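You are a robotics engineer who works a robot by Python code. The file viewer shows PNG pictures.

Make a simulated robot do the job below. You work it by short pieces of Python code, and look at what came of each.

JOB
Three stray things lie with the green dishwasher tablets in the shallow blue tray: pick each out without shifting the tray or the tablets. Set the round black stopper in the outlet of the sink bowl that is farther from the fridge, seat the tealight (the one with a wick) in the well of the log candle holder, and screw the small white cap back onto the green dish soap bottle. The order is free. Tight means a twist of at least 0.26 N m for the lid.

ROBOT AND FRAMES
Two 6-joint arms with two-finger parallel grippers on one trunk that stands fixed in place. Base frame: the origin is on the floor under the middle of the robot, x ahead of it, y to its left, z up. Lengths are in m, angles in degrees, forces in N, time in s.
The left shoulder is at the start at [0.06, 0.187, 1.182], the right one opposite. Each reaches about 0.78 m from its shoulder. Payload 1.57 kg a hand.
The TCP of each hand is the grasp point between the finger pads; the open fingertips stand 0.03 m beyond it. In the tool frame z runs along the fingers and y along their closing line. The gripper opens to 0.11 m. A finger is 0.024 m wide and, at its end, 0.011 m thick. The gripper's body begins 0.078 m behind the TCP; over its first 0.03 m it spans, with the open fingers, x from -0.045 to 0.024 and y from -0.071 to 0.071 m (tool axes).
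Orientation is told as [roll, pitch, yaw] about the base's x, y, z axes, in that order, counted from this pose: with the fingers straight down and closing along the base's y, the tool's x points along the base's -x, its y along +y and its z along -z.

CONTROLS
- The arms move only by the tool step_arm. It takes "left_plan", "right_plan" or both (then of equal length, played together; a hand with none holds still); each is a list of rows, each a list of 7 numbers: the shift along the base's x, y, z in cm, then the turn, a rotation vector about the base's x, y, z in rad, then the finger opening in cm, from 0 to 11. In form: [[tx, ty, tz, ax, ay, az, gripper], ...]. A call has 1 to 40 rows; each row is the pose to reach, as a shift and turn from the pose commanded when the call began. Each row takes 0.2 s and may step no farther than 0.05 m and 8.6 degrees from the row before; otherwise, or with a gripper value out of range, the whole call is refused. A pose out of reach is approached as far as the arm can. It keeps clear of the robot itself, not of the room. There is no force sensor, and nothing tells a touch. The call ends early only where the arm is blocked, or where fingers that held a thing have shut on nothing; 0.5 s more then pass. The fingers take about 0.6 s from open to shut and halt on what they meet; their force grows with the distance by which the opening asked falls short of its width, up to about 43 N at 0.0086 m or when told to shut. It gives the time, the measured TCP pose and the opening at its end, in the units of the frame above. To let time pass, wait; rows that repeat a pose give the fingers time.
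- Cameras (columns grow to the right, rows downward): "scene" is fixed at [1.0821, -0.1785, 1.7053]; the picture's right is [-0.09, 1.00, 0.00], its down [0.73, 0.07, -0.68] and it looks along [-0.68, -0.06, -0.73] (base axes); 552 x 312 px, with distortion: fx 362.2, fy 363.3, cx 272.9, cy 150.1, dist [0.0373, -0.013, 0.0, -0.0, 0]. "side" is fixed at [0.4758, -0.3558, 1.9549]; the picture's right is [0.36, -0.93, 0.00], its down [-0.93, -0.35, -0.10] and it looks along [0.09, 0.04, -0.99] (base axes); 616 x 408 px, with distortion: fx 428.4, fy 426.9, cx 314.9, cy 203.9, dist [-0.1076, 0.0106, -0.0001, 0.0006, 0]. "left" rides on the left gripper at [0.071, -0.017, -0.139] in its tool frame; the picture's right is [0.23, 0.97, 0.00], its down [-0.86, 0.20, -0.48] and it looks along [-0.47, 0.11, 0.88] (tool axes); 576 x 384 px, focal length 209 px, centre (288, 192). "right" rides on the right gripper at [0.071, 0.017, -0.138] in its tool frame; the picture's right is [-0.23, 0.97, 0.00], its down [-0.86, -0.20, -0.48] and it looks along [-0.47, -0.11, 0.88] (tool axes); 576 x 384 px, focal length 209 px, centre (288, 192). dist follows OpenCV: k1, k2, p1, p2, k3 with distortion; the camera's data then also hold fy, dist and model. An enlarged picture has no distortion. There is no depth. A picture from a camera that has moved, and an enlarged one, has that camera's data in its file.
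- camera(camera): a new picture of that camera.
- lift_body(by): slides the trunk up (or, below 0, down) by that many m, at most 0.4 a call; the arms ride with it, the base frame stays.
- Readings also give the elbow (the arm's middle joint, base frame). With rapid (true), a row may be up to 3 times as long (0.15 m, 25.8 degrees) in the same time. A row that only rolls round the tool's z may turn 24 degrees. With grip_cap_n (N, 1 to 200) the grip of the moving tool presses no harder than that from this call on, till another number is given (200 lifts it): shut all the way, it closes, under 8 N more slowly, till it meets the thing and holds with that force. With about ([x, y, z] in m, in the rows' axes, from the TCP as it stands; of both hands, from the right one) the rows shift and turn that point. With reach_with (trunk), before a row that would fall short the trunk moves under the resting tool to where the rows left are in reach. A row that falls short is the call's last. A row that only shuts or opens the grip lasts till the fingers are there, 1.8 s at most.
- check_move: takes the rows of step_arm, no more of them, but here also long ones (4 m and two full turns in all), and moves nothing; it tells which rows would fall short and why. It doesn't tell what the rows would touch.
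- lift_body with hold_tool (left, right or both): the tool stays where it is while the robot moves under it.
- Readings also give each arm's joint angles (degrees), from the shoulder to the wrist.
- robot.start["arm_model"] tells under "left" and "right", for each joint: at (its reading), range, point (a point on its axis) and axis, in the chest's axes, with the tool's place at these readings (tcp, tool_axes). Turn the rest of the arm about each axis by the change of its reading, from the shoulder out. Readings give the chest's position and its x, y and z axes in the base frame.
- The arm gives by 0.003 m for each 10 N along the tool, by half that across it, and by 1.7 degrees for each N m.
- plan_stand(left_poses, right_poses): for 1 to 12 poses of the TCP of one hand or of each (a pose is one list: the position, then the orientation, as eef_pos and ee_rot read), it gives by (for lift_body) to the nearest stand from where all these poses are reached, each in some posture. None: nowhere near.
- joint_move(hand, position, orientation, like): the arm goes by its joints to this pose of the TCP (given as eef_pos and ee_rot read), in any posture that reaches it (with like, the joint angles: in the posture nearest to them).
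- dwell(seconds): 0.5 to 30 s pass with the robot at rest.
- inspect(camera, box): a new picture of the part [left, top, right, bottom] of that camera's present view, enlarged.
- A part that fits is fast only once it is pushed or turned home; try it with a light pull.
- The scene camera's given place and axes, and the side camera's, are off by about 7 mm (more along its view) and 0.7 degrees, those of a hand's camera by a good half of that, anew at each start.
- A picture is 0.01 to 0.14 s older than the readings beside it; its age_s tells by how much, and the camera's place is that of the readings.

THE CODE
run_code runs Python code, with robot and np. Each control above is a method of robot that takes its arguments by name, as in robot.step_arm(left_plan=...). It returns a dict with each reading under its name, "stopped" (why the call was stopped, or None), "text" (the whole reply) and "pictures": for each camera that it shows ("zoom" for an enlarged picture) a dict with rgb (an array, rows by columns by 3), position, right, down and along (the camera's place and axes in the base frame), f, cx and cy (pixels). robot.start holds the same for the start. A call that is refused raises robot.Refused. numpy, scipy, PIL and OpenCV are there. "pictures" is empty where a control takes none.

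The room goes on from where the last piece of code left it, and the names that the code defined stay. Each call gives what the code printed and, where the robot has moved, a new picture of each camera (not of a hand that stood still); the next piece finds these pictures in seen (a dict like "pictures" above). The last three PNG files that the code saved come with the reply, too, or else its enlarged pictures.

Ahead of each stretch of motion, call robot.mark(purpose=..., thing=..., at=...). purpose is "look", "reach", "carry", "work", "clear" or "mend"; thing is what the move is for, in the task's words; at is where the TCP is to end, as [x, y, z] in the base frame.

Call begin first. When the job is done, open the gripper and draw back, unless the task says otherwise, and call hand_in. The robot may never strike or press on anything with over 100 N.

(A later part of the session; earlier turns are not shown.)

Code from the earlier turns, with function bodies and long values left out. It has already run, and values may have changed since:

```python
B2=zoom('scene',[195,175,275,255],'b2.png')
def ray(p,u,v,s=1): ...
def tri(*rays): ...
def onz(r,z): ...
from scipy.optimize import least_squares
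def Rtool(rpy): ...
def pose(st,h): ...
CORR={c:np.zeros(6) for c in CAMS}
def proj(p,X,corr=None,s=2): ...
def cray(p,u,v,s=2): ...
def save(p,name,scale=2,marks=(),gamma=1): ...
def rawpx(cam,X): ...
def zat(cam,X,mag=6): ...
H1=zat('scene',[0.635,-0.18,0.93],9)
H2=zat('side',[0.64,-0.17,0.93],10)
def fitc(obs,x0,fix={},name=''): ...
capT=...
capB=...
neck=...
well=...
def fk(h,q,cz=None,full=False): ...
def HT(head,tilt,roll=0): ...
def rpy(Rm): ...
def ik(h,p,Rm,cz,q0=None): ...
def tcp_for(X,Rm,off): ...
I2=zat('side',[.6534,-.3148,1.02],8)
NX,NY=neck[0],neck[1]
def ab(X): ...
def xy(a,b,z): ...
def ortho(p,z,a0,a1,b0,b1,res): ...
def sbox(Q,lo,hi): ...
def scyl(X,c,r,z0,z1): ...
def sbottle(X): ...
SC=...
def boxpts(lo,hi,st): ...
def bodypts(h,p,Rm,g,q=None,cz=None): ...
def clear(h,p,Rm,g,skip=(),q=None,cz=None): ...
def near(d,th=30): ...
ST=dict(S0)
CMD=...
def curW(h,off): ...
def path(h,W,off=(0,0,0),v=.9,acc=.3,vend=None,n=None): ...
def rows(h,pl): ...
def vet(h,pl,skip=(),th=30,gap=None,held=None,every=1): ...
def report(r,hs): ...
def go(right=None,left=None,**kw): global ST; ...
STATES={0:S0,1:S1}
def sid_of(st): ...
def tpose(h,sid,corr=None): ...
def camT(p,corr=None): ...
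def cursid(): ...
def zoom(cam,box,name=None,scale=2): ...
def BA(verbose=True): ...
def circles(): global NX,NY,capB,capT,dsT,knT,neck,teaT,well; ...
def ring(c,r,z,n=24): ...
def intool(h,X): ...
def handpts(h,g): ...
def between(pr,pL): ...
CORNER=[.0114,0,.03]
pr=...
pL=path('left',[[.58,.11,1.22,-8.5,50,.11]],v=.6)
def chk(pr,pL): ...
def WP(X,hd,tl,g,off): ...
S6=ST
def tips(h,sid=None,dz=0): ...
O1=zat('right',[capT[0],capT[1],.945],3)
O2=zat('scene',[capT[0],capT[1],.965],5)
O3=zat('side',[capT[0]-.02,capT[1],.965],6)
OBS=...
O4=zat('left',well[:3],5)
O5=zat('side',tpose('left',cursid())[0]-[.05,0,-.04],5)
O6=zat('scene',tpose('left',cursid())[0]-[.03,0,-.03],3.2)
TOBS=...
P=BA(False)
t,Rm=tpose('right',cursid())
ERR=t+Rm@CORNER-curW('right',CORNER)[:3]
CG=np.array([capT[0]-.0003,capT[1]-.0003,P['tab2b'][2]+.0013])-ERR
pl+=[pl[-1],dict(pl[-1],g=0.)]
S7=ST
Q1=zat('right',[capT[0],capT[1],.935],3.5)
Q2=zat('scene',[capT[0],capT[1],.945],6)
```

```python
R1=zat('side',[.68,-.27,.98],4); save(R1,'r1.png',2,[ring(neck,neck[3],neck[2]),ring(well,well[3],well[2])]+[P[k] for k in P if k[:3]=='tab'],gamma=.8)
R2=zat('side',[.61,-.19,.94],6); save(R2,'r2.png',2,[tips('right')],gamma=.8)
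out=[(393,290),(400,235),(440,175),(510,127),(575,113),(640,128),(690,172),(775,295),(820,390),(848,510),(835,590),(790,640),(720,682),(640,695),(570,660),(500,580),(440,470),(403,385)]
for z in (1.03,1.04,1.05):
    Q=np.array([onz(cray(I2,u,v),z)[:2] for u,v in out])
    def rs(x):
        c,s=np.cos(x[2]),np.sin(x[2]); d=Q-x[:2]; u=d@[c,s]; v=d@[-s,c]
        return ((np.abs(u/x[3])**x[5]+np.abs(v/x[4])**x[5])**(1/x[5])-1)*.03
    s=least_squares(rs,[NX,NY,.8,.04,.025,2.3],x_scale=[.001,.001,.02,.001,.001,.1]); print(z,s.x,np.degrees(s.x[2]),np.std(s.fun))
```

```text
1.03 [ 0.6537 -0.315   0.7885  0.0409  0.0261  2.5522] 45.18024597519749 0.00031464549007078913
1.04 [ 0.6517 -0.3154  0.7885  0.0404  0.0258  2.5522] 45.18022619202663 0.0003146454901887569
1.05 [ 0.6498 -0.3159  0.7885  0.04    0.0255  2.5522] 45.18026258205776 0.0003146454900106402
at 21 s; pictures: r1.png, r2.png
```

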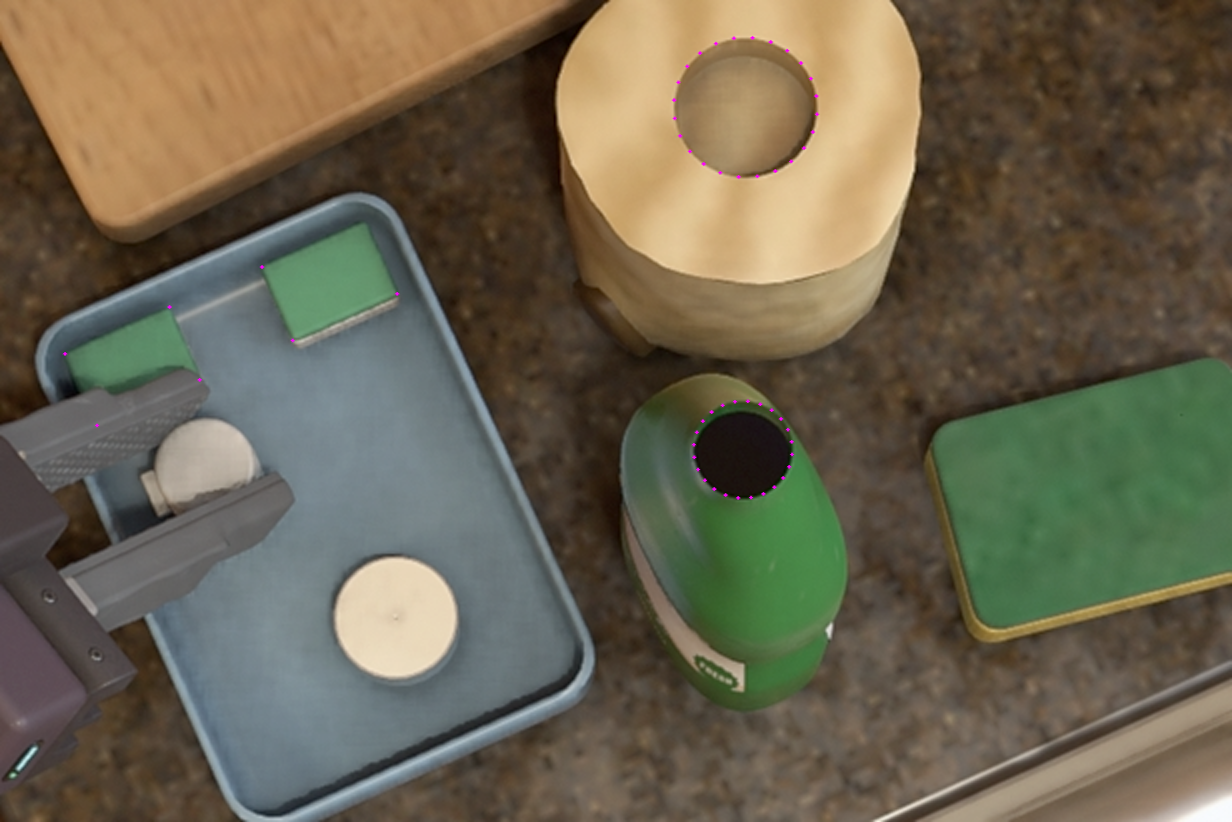

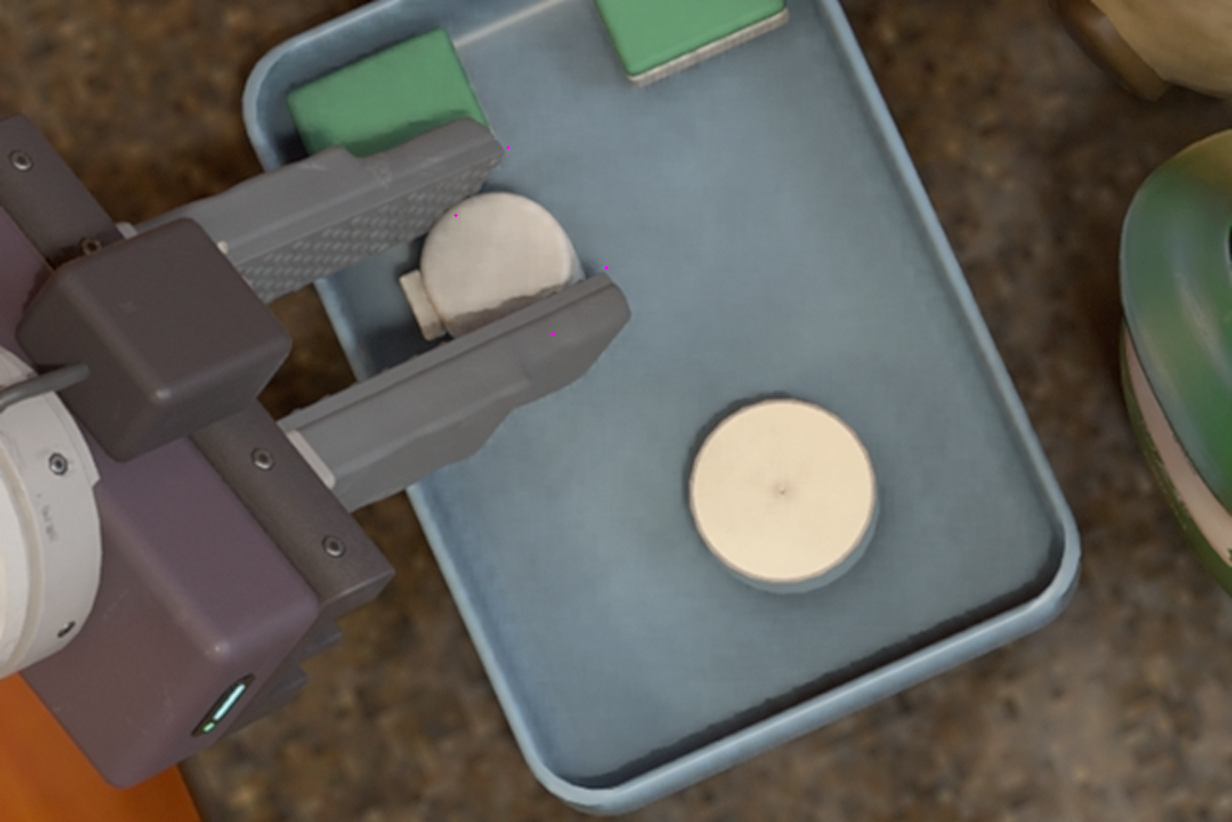

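```python
TOBS+=[('right',S7,('s',-1,2),R2,21,160,2),('right',S7,('s',-1,-1),R2,262,458,2),('right',S7,('s',-1,-2),R2,334,546,2),('right',S7,(-1,-1),Q2,439,322,2),('right',S7,(-1,1),Q2,577,405,2)]
OBS+=[('w2top',Q1,57,624,3),('w2top',Q2,208,207,1.5),('w2bot',Q1,62,564,2),('w2bot',Q2,210,231,1.5),('w2bot',R2,783,491,2),('tab2a',Q1,982,370,3),('tab1c',Q1,693,583,3)]
P=BA(False); circles(); print(CORR[('right',cursid())],P['w2bot'],P['w2top'])
tea2=fitc([(Q2,[(210,151),(118,232),(303,232),(211,312)]),(R2,[(783,398),(691,490),(875,490),(783,581)]),(Q1,[(210,553),(80,503),(50,616)])],[.61,-.22,.935,.019],name='tea2')
SC['tea']=lambda X:scyl(X,tea2,.019,.917,.943)
t,Rm=tpose('right',cursid()); print('corner',t+Rm@CORNER,'cmd',curW('right',CORNER))
CAPT=(capT[:3]-t)@Rm; CAPB=(np.r_[capT[:2],capB[2]]-t)@Rm; print(CAPT,CAPB)
HC=(np.r_[ring(capT,.0155,capB[2]),ring(capT,.0155,capT[2])]-t)@Rm
SC.pop('cap')
c0=curW('right',CAPB)
HD0=36
pr=path('right',[[c0[0],c0[1],c0[2]+.035,-30,45,0],[.63,-.18,1.08,-20,45,0],[.642,-.25,1.155,2,45,0],[NX,NY,1.155,28,45,0],[NX,NY,1.138,HD0,45,0]],CAPB,acc=.2)
vet('right',pr,th=40,gap=.03,held=HC)
LOFF=[0,0,.016]; LH,LT=-44,79; zt=HT(LH,LT)[:,2]; BH=np.array([NX,NY,1.034])
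pL=path('left',[[.635,-.05,1.15,-23,62,.11],[*(BH-.075*zt+[0,0,.005]),-41.5,75,.11],[*(BH-.035*zt),LH+.5,LT-1,.11],[*BH,LH,LT,.11]],LOFF,vend=.15)
pL=[dict(CMD['left'])]*7+pL
vet('left',pL,th=40)
between(pr,pL); chk(pr,pL)
```

```text
capT [ 0.6284 -0.1564  0.946   0.015 ] rms mm 0.18
capB [ 0.6286 -0.1562  0.92    0.0154] rms mm 0.18
teaT [ 0.6632 -0.1894  0.9351  0.0188] rms mm 0.14
knT [ 0.606  -0.2143  0.9459  0.01  ] rms mm 0.14
dsT [ 0.6059 -0.2143  0.9237  0.0419] rms mm 0.2
neck [ 0.6533 -0.3152  1.1196  0.0123] rms mm 0.14
well [ 0.7706 -0.2755  1.0086  0.0205] rms mm 0.11
[-0.0009  0.      0.0003  0.0001  0.0001  0.0001] [ 0.6075 -0.2258  0.9343] [ 0.6069 -0.2263  0.9424]
tea2 [ 0.6076 -0.2257  0.9343  0.0188] rms mm 0.15
corner [ 0.6281 -0.1565  0.9333] cmd [  0.6292  -0.1577   0.9328 -30.      45.       0.    ]
[0.0023 0.0002 0.0211] [0.0206 0.0003 0.0396]
0 [ 0.618 -0.151  0.967] -30 45 0.0 [-17.  54.  90. -87.  31. 123.]  {'counter': 23.1, 'tray': 10.5, 'tab1': 36.1, 'tab2': 7.2, 'tea': 25.4} {'counter': 10.1, 'tray': 6.1, 'tab1': 32.0, 'tab2': 12.8, 'tea': 37.1}
1 [ 0.618 -0.151  0.981] -30 45 0.0 [-17.  52.  90. -84.  31. 120.]  {'counter': 37.1, 'tray': 18.2, 'tab2': 20.6, 'tea': 28.6} {'counter': 24.1, 'tray': 15.1, 'tab1': 32.8, 'tab2': 14.8, 'tea': 37.1}
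2 [ 0.618 -0.151  1.004] -30 45 0.0 [-17.  49.  90. -80.  32. 115.]  {'tray': 33.9} {'tray': 20.9, 'tab2': 33.3}
3 [ 0.618 -0.154  1.037] -29 45 0.0 [-16.  44.  91. -74.  31. 107.]  {} {}
4 [ 0.618 -0.162  1.077] -25 45 0.0 [-14.  38.  93. -68.  29.  95.]  {} {}
5 [ 0.617 -0.174  1.119] -21 45 0.0 [-10.  32.  94. -58.  26.  78.]  {} {}
6 [ 0.619 -0.196  1.156] -14 45 0.0 [ -5.  27.  93. -38.  22.  49.]  {} {}
7 [ 0.624 -0.223  1.184] -6 45 0.0 [ 2. 25. 89. -8. 21. 10.]  {} {}
8 [ 0.628 -0.248  1.197] 1 45 0.0 [  9.  26.  84.  16.  26. -22.]  {} {}
9 [ 0.632 -0.273  1.198] 9 45 0.0 [ 15.  29.  79.  31.  34. -44.]  {} {}
10 [ 0.637 -0.299  1.198] 16 45 0.0 [ 21.  34.  70.  38.  44. -57.]  {} {'bottle': 36.9}
11 [ 0.64  -0.317  1.198] 23 45 0.0 [ 25.  41.  58.  40.  55. -64.]  {} {'bottle': 36.9}
12 [ 0.642 -0.322  1.197] 29 45 0.0 [ 27.  46.  48.  41.  63. -67.]  {} {'bottle': 36.8}
13 [ 0.642 -0.323  1.19 ] 33 45 0.0 [ 28.  50.  42.  42.  68. -70.]  {} {'bottle': 29.1}
14 [ 0.642 -0.323  1.183] 35 45 0.0 [ 28.  53.  38.  42.  70. -71.]  {'bottle': 35.1} {'bottle': 22.3}
15 [ 0.643 -0.323  1.181] 36 45 0.0 [ 28.  54.  37.  42.  72. -72.]  {'bottle': 32.9} {'bottle': 20.1}
every row is in reach
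0 [0.58 0.11 1.22] -8 50 0.11 [ -8.  13. 102.   0.  15.  -0.]  {} 
1 [0.58 0.11 1.22] -8 50 0.11 [ -8.  13. 102.   0.  15.  -0.]  {} 
2 [0.58 0.11 1.22] -8 50 0.11 [ -8.  13. 102.   0.  15.  -0.]  {} 
3 [0.58 0.11 1.22] -8 50 0.11 [ -8.  13. 102.   0.  15.  -0.]  {} 
4 [0.58 0.11 1.22] -8 50 0.11 [ -8.  13. 102.   0.  15.  -0.]  {} 
5 [0.58 0.11 1.22] -8 50 0.11 [ -8.  13. 102.   0.  15.  -0.]  {} 
6 [0.58 0.11 1.22] -8 50 0.11 [ -8.  13. 102.   0.  15.  -0.]  {} 
7 [0.583 0.104 1.218] -9 50 0.11 [ -9.  14. 102.   0.  14.  -0.]  {} 
8 [0.59  0.086 1.211] -11 52 0.11 [-11.  16. 102.  -0.  10.   0.]  {} 
9 [0.602 0.056 1.199] -14 54 0.11 [-14.  19. 101.   0.   5.  -0.]  {} 
10 [0.614 0.018 1.184] -17 57 0.11 [-17.  24. 100. -10.  -2.  10.]  {} 
11 [ 0.621 -0.021  1.168] -21 60 0.11 [-20.  29.  99.  -4.  -8.   4.]  {} 
12 [ 0.621 -0.06   1.151] -24 63 0.11 [-24.  34.  98.  -4. -14.   3.]  {} 
13 [ 0.617 -0.099  1.133] -28 65 0.11 [-27.  38.  96.  -3. -20.   2.]  {} 
14 [ 0.609 -0.137  1.115] -31 67 0.11 [-30.  42.  95.  -3. -25.   2.]  {} 
15 [ 0.6   -0.175  1.096] -35 70 0.11 [-33.  48.  92.  -3. -29.   2.]  {} 
16 [ 0.593 -0.213  1.078] -38 72 0.11 [-36.  53.  87.  -3. -32.   2.]  {} 
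17 [ 0.589 -0.246  1.061] -41 74 0.11 [-39.  59.  81.  -4. -34.   3.]  {} 
18 [ 0.602 -0.269  1.049] -43 77 0.11 [-39.  66.  70.  -7. -34.   5.]  {'bottle': 28.3} 
19 [ 0.62  -0.283  1.043] -44 78 0.11 [-38.  73.  58. -10. -30.   8.]  {'bottle': 16.2, 'log': 35.0} 
20 [ 0.632 -0.295  1.039] -44 79 0.11 [-38.  78.  47. -13. -25.  11.]  {'tray': 29.2, 'bottle': 12.9, 'log': 21.3} 
21 [ 0.639 -0.302  1.038] -44 79 0.11 [-38.  83.  38. -16. -21.  14.]  {'tray': 22.9, 'bottle': 12.9, 'log': 14.9} 
22 [ 0.642 -0.304  1.037] -44 79 0.11 [-38.  84.  34. -17. -19.  15.]  {'tray': 21.3, 'bottle': 12.9, 'log': 13.3} 
left hand would fall short: row 14, 15, 16, 17, 18, 19, 20, 21, 22, 23 (row 14: the arm would meet the other arm; short by 0.038 m and 4.0 degrees; no clear posture reaches the last pose from here; with reach_with the robot looks for a place from which the rows are in reach)
between arms [106, 99, 89, 84, 92, 118, 156, 189, 207, 213, 213, 190, 158, 126, 99, 86, 90, 106, 108, 97, 86, 80, 78]
every row is in reach
at 21 s; pictures: scene, side
```

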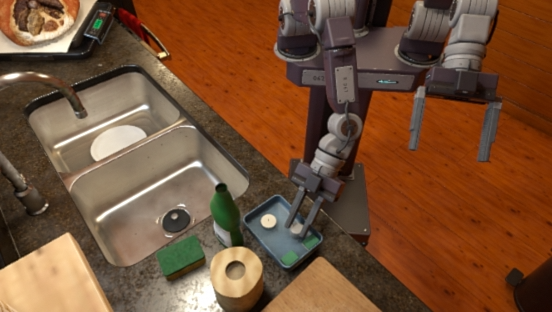

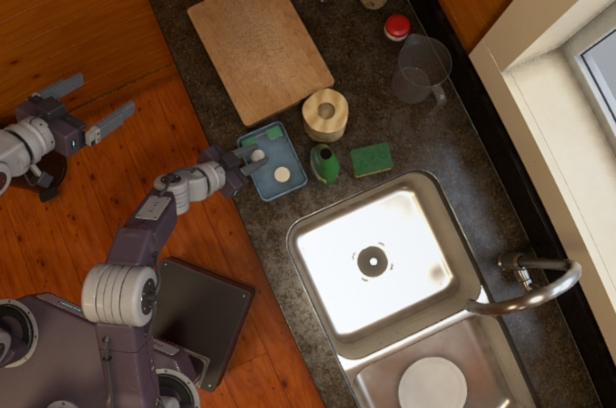

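```python
for w in pL[7:]:
    rad=np.degrees(np.arctan2(w['p'][1]-.187,w['p'][0]-.06)); k=np.clip((w['tl']-62)/8,0,1); w['hd']=rad*(1-k)+w['hd']*k
chk(pr,pL)
robot.mark(purpose='carry',thing='small white cap',at=[float(x) for x in tcp_for([NX,NY,1.117],HT(HD0,45),CAPB)])
r=go(right=pr,left=pL); S8=ST
t,Rm=tpose('right',cursid()); CX=HC@Rm.T+t
T1=zat('right',[NX,NY,1.13],3); save(T1,'o1.png',2,[ring(neck,neck[3],neck[2]),CX,tips('right')],gamma=.7)
T2=zat('scene',[NX-.02,NY-.02,1.17],3.5); save(T2,'o2.png',2,[ring(neck,neck[3],neck[2]),CX,tips('right')],gamma=.7)
T3=zat('side',[NX-.04,NY-.01,1.14],4); save(T3,'o3.png',2,[CX,tips('right'),tips('left')],gamma=.7)
```

```text
every row is in reach
right tcp [ 0.6412 -0.3234  1.1789] err mm [-1.4 -0.1 -1.7] fk err [-3.3  2.6  0.3] rot err [ 0.11  0.08 -0.16] gap 0.0298 [28.0, 52.2, 0.0, 40.1, 42.4, 70.3, -72.4]
left tcp [ 0.6408 -0.3035  1.0384] err mm [-1.2  0.8  1.3] fk err [-2.9  2.6  2.8] rot err [-0.15  0.14  0.12] gap 0.1101 [-38.5, 82.0, 0.0, 39.3, -14.9, -21.0, 13.1]
t 26.4 stopped None chest [0.0016, -0.003, 1.1806]
at 26 s; pictures: scene, right, left, side, o1.png, o2.png, o3.png
```

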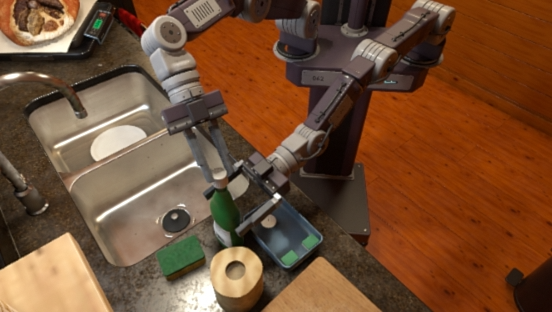

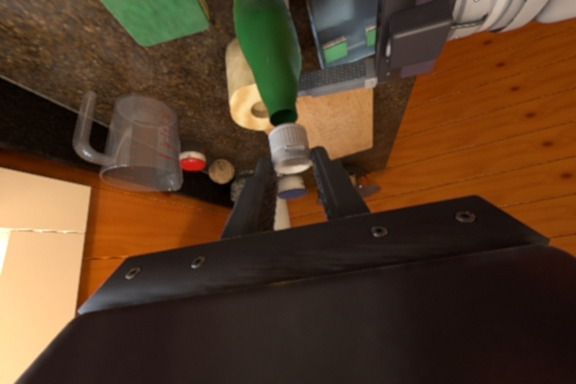

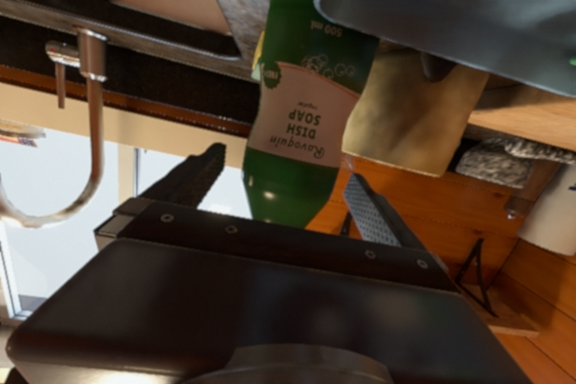

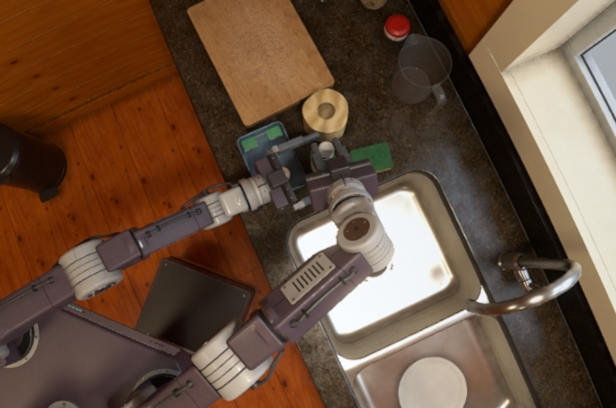

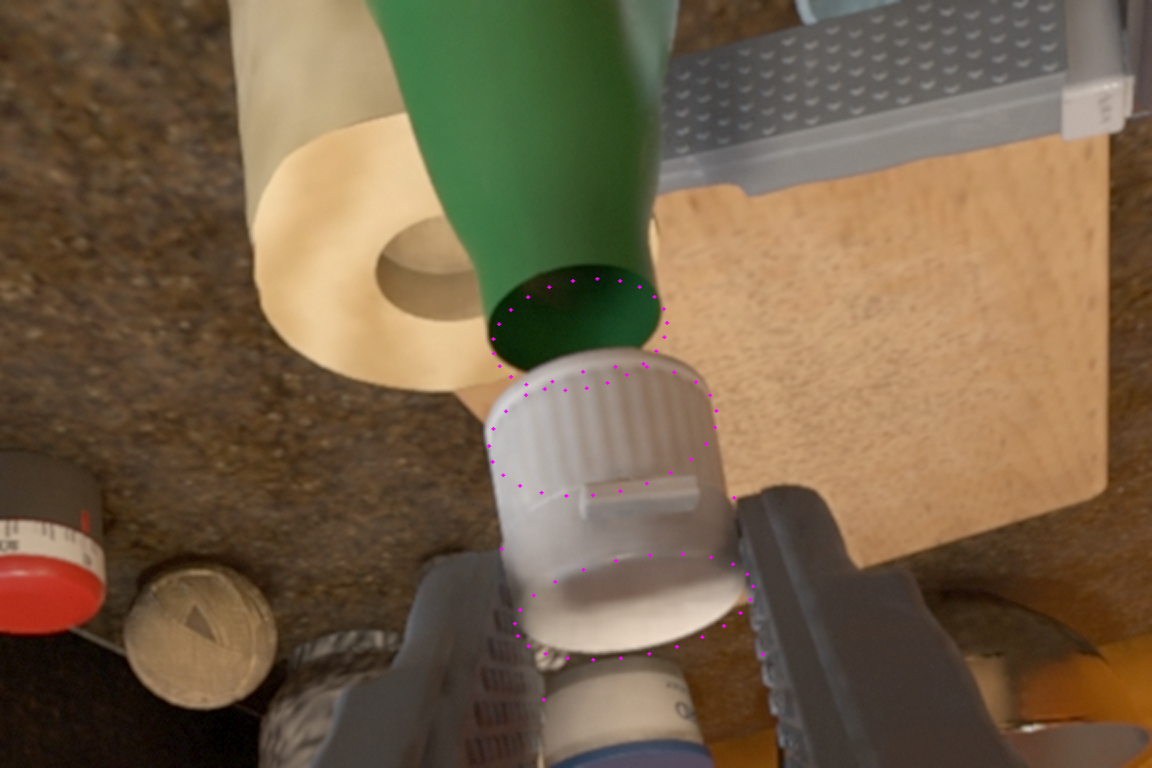

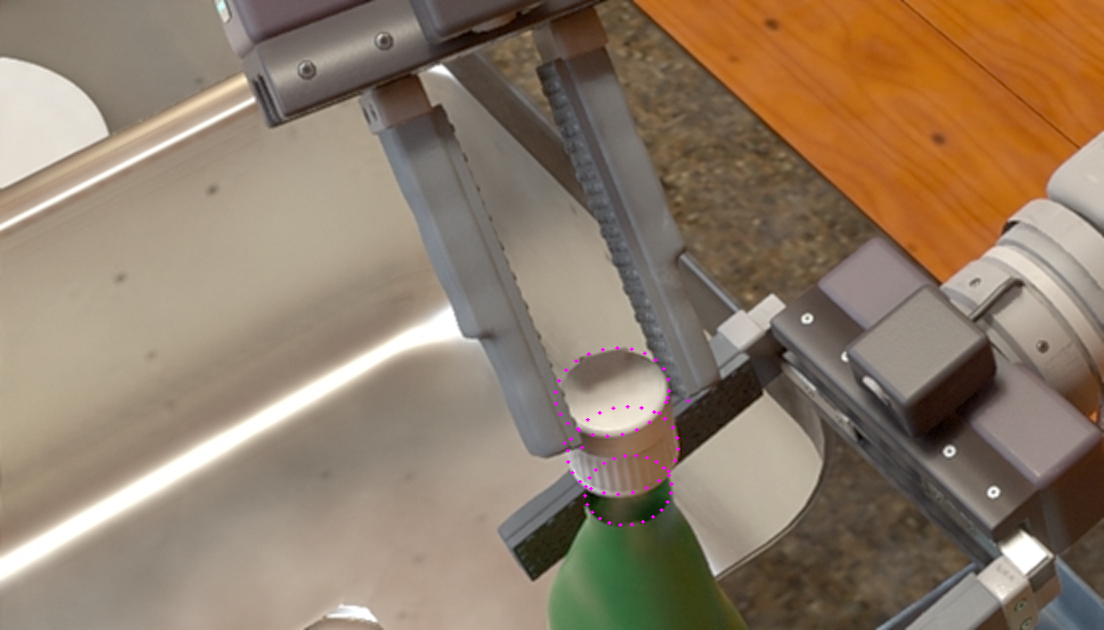

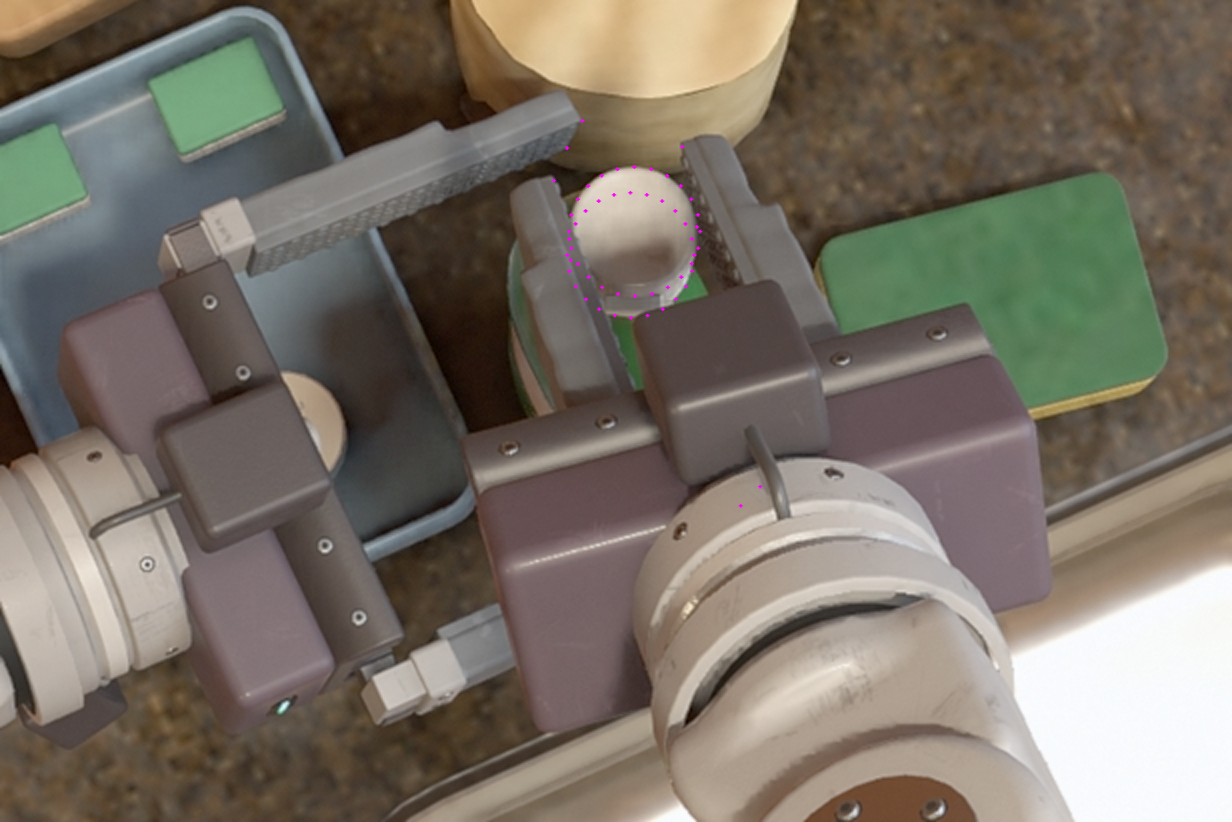

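```python
def scr(h,st,p,l,s=1.5): return [(h,st,('s',-1,k),p,u,v,s) for k,(u,v) in l.items()]
TOBS+=scr('right',S8,T3,{2:(510,448),1:(606,422),-1:(841,358),-2:(937,333)})+scr('left',S8,T3,{2:(210,302),1:(243,373),-1:(325,546),-2:(359,617)})+scr('right',S8,T2,{-2:(307,69),-1:(384,41)})+scr('left',S8,T2,{-2:(807,318),1:(950,451),2:(993,492)})
TOBS+=[('left',S8,(1,-1),T2,534,580,2),('left',S8,(-1,-1),T2,513,550,2)]
OBS=[o for o in OBS if o[0] not in('neck','wick','ctab1')]+[('neck',T1,575,318,3),('neck',I2,638,266.5,2),('neck',B2,442.5,100.3,1.5)]
P=BA(); circles()
for h,off in(('right',CAPB),('left',LOFF)):
    t,Rm=tpose(h,cursid()); print(h,t+Rm@off,curW(h,off)[:3],'bottle in tool',(np.array([NX,NY,1.034])-t)@Rm)
T4=zoom('left',[180,40,420,230]); 
def bring(z,A,B,n=2.55):
    t=np.linspace(0,2*np.pi,48); c=ab([NX,NY,z]); return np.array([xy(c[0]+A*np.sign(np.cos(u))*abs(np.cos(u))**(2/n),c[1]+B*np.sign(np.sin(u))*abs(np.sin(u))**(2/n),z) for u in t])
save(T4,'o4.png',2,[bring(1.032,.0408,.026),tips('left')],gamma=.7)
```

```text
scene [ 4.61 -1.45  2.62] [-0.47  0.06 -0.11]
side [-0.37  2.9   2.52] [-0.17  0.25  0.09]
left [ 0.52  1.54 -3.86] [-0.36 -0.24 -0.08]
right [-5.07  5.26 13.2 ] [-0.05 -0.17 -0.27]
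('left', 0) [ 0.41 -0.42 -0.23] [ 0.11  0.01 -0.03]
('left', 6) [-0.24  0.15  0.06] [-0.12 -0.04 -0.14]
('left', 8) [-0.09 -0.22 -0.11] [0.02 0.   0.02]
('right', 0) [-0.13 -0.24  0.22] [ 0.04 -0.03 -0.02]
('right', 1) [ 0.25 -0.27 -0.23] [-0.01 -0.03 -0.  ]
('right', 3) [ 0.52 -0.19  0.41] [-0.03 -0.03 -0.  ]
('right', 4) [-0.78  0.3  -0.38] [-0.03  0.03  0.  ]
('right', 6) [ 0.16  0.67 -0.78] [0.02 0.02 0.03]
('right', 7) [-1.   -0.    0.19] [0.06 0.03 0.02]
('right', 8) [0.56 0.42 1.21] [-0.01 -0.01  0.02]
[ 0.1908 -0.1906  0.1706  0.2431  0.0113  0.0296  0.0008  0.0233  0.0235  0.0252  0.0459 -0.0875] rms 0.840767474321733
cap [ 0.6283 -0.1561  0.9455] [0.5 0.4 0.8]
disc [ 0.6058 -0.2143  0.9213] [0.8 0.7 1.8]
drain [ 0.4915 -0.5338  0.6795] [0.5 0.5 1. ]
knob [ 0.6061 -0.2143  0.9455] [0.5 0.3 0.7]
neck [ 0.6532 -0.3154  1.1183] [0.4 0.3 0.6]
w2bot [ 0.6076 -0.2259  0.9339] [0.4 0.3 0.6]
w2top [ 0.6069 -0.2264  0.942 ] [0.5 0.4 0.6]
wbot [ 0.6632 -0.1896  0.934 ] [0.4 0.3 0.6]
well [ 0.7707 -0.2757  1.0078] [0.6 0.5 1.1]
wtop [ 0.6625 -0.1901  0.942 ] [0.4 0.3 0.6]
big right side (789, 318, 4) [-2.2155 -0.1572]
big left scene (720, 602, 2) [14.9313 -1.8589]
capT [ 0.6285 -0.1565  0.9458  0.015 ] rms mm 0.21
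capB [ 0.6287 -0.1564  0.9198  0.0155] rms mm 0.19
teaT [ 0.6633 -0.1896  0.9348  0.0188] rms mm 0.19
knT [ 0.6062 -0.2144  0.9456  0.01  ] rms mm 0.15
dsT [ 0.606  -0.2144  0.9234  0.0419] rms mm 0.22
neck [ 0.6533 -0.3154  1.119   0.0123] rms mm 0.13
well [ 0.7707 -0.2757  1.0081  0.0205] rms mm 0.12
right [ 0.6524 -0.3148  1.1376] [ 0.6533 -0.3152  1.138 ] bottle in tool [ 0.0936 -0.0009  0.1131]
left [ 0.652  -0.3146  1.0352] [ 0.6533 -0.3152  1.034 ] bottle in tool [0.0009 0.0003 0.0176]
at 26 s; pictures: o4.png
```

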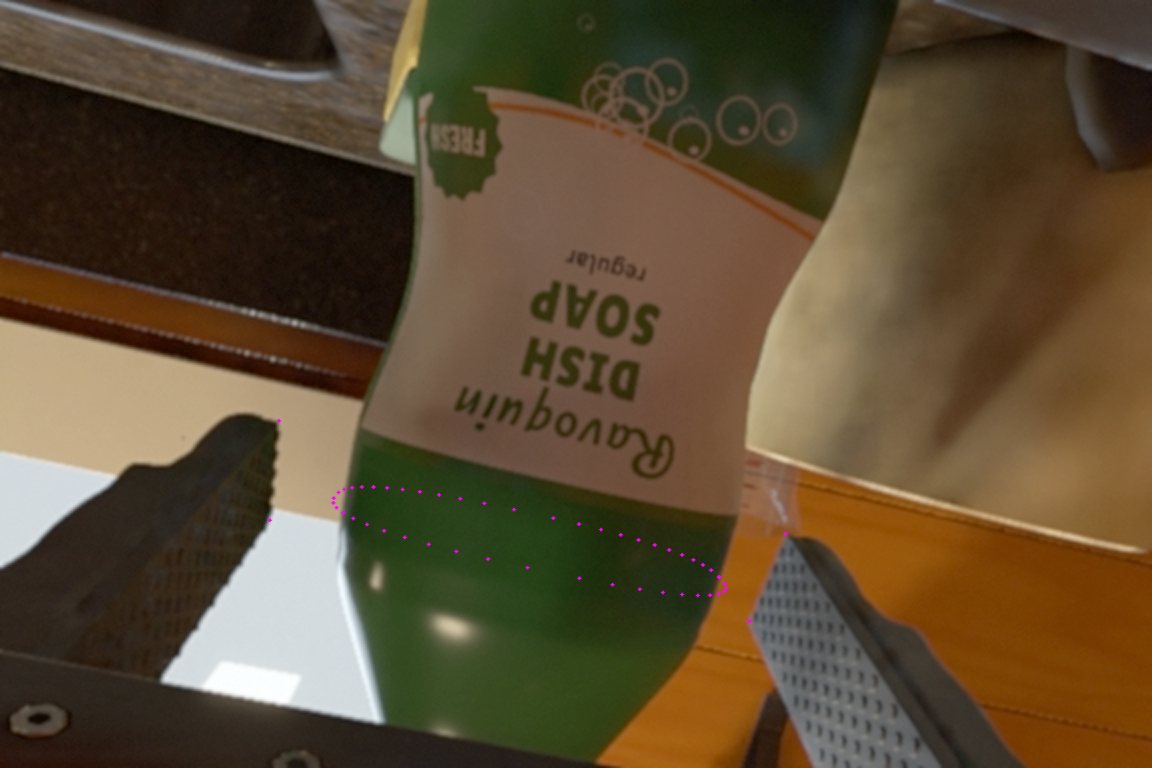

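```python
TOBS=[o for o in TOBS if not(o[3] is O6 and o[4]==720)]
w=CMD['left']
robot.mark(purpose='reach',thing='green dish soap bottle',at=[float(x) for x in w['p']])
r=go(left=[dict(w,g=.092),dict(w,g=.082),dict(w,g=0.)],grip_cap_n=22); S9=ST
report(ST,['right'])
U1=zat('right',[NX,NY,1.13],3); save(U1,'o1.png',2,[ring(neck,neck[3],neck[2])],gamma=.7)
U2=zat('scene',[NX,NY,1.14],7); save(U2,'o2.png',2,[ring(neck,neck[3],neck[2])],gamma=.7)
U3=zat('side',[NX,NY,1.15],8); save(U3,'o3.png',2,[],gamma=.9)
```

```text
left tcp [ 0.6412 -0.3039  1.0385] err mm [-0.8  0.4  1.4] fk err [-2.3  2.5  2.6] rot err [0.07 0.07 0.  ] gap 0.0772 [-38.5, 82.2, 0.0, 38.8, -15.0, -20.6, 13.0]
t 28.9 stopped None chest [0.0016, -0.0031, 1.1806]
right tcp [ 0.6411 -0.3235  1.1789] err mm [-1.5 -0.2 -1.7] fk err [-3.3  2.6  1.3] rot err [ 0.17  0.12 -0.09] gap 0.0298 [28.0, 52.1, 0.0, 40.1, 42.4, 70.3, -72.4]
t 28.9 stopped None chest [0.0016, -0.0031, 1.1806]
at 29 s; pictures: scene, left, side, o1.png, o2.png, o3.png
```

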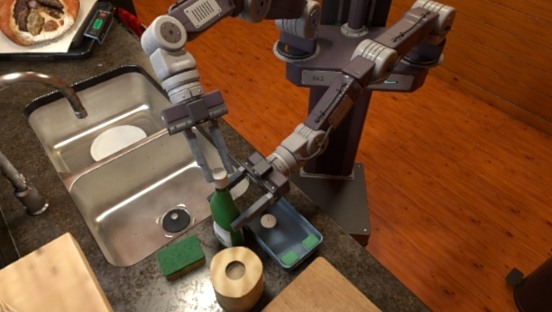

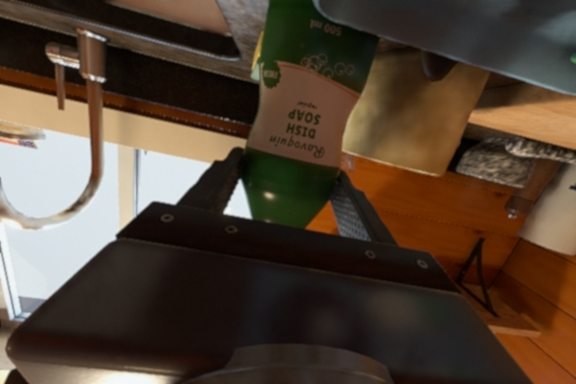

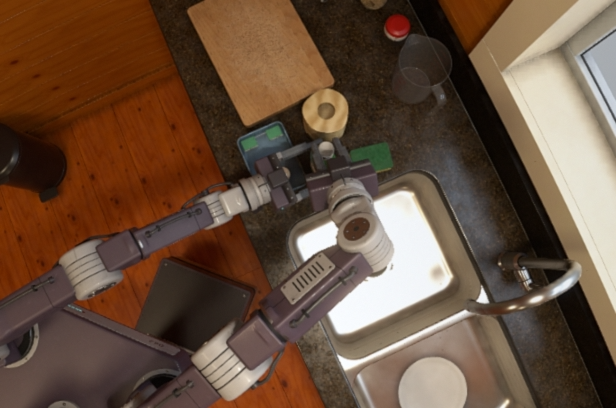

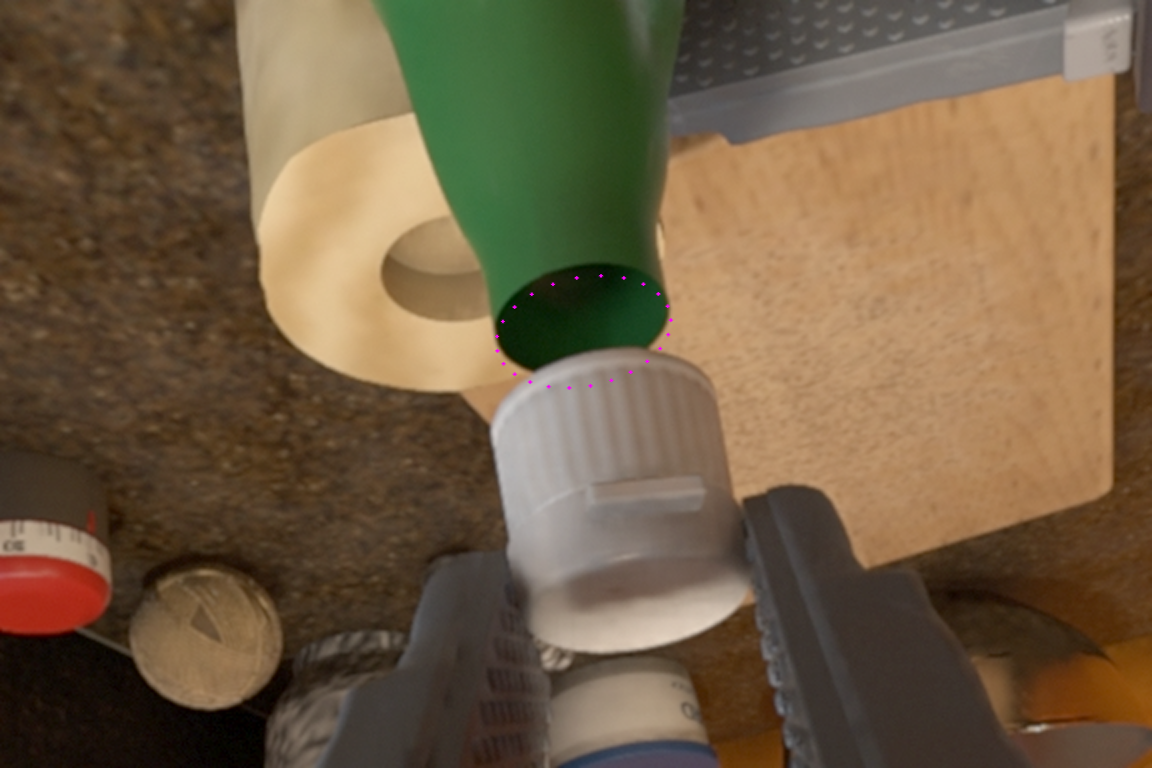

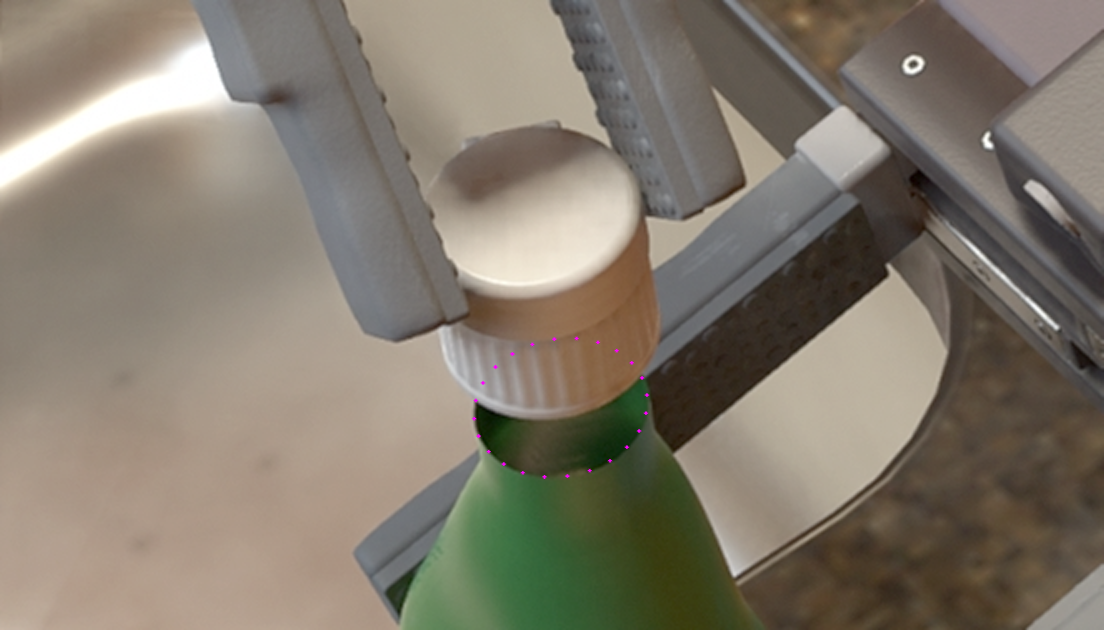

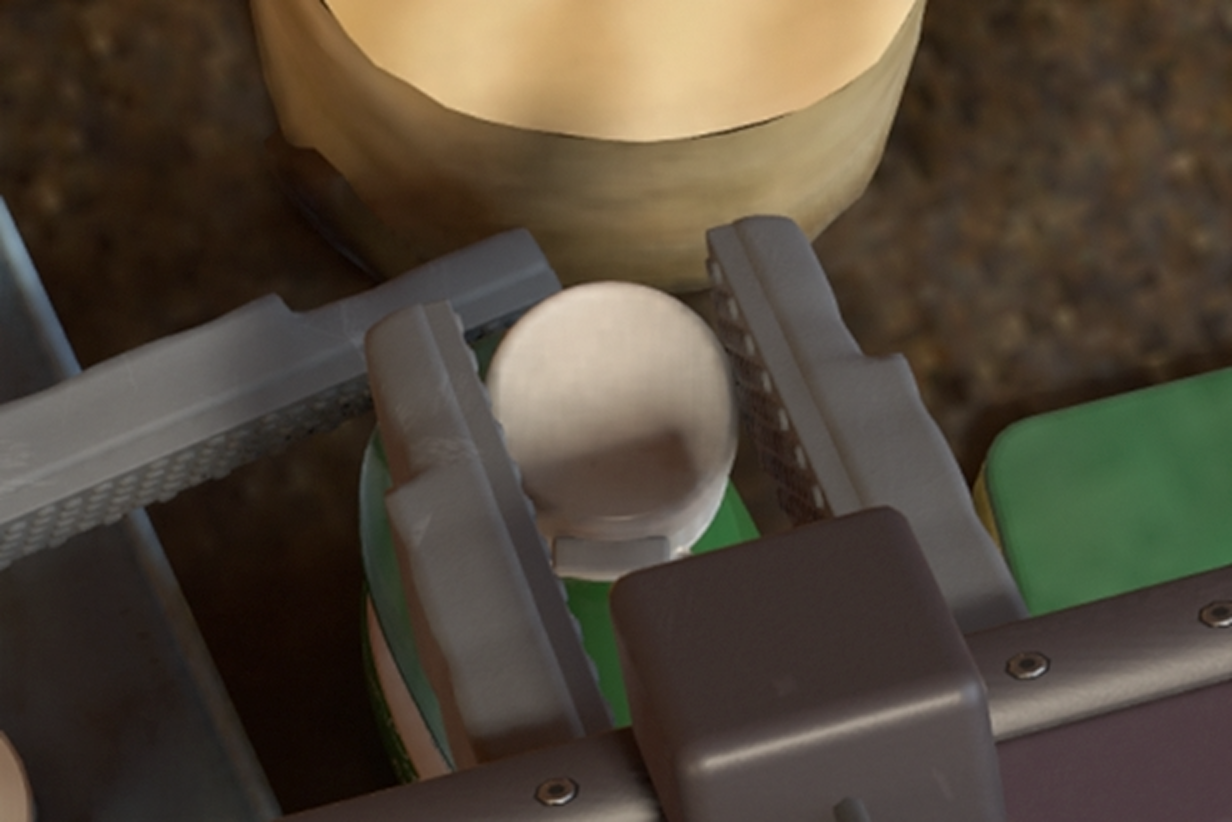

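```python
U1['sid']=sid_of(S8)
cT=fitc([(U2,[(540,126),(644,205),(530,299),(612,270),(470,283),(610,150),(455,160)]),(U3,[(612,281),(486,400),(737,405),(525,315),(700,318)]),(U1,[(620,652),(751,582),(700,631),(545,641)])],[NX,NY,1.163,.015],name='cT')
cB=fitc([(U2,[(545,420),(441,345),(661,322),(475,398),(630,388)]),(U1,[(625,347),(491,432),(716,392),(535,373),(680,360)]),(U3,[(715,522),(600,581)])],[NX,NY,1.137,.0154],name='cB')
nk=fitc([(U2,[(474,420),(650,400),(550,479),(500,465),(620,457)]),(U1,[(600,263),(495,330),(669,308),(525,287),(650,276),(515,366),(655,340)])],[NX,NY,1.119,.0123],name='nk')
print(cB[:3]-nk[:3],cT[:3]-cB[:3])
```

```text
cT [ 0.6525 -0.3148  1.1625  0.0148] rms mm 0.36
cB [ 0.6521 -0.3153  1.1351  0.0154] rms mm 0.23
nk [ 0.6535 -0.3152  1.1188  0.0124] rms mm 0.17
[-0.0014 -0.0001  0.0164] [0.0004 0.0005 0.0274]
at 29 s; pictures: none, as the robot has not moved
```

```python
c0=curW('right',CAPB); CXY=c0[:2]+[.0012,-.0001]
pl=path('right',[[*CXY,1.130,HD0,45,0],[*CXY,1.117,HD0,45,0]],CAPB,v=.12,acc=.08,vend=.04)
robot.mark(purpose='carry',thing='small white cap',at=[float(x) for x in pl[-1]['p']])
r=go(right=pl,grip_cap_n=25); S10=ST
report(ST,['left'])
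def capviews():
    global U1,U2,U3
    U1=zat('right',[NX,NY,1.125],3); save(U1,'o1.png',2,[ring(nk,nk[3],nk[2])],gamma=.7)
    U2=zat('scene',[NX,NY,1.14],7); save(U2,'o2.png',2,[ring(nk,nk[3],nk[2])],gamma=.7)
    U3=zat('side',[NX,NY,1.15],8); save(U3,'o3.png',2,[],gamma=.9)
    return U1,U2,U3
V10=capviews()
```

```text
right tcp [ 0.6422 -0.322   1.1604] err mm [-1.6  1.4  0.8] fk err [-2.9  2.7  4.1] rot err [ 0.06  0.04 -0.13] gap 0.0298 [27.9, 52.2, 0.0, 44.4, 43.5, 67.0, -75.6]
t 30.4 stopped None chest [0.0014, -0.0026, 1.1824]
left tcp [ 0.6409 -0.3035  1.0384] err mm [-1.1  0.8  1.3] fk err [-2.2  2.2  4.7] rot err [ 0.1   0.05 -0.  ] gap 0.0772 [-38.5, 82.3, 0.0, 38.6, -15.1, -20.6, 13.1]
t 30.4 stopped None chest [0.0014, -0.0026, 1.1824]
at 30 s; pictures: scene, right, side, o1.png, o2.png, o3.png
```

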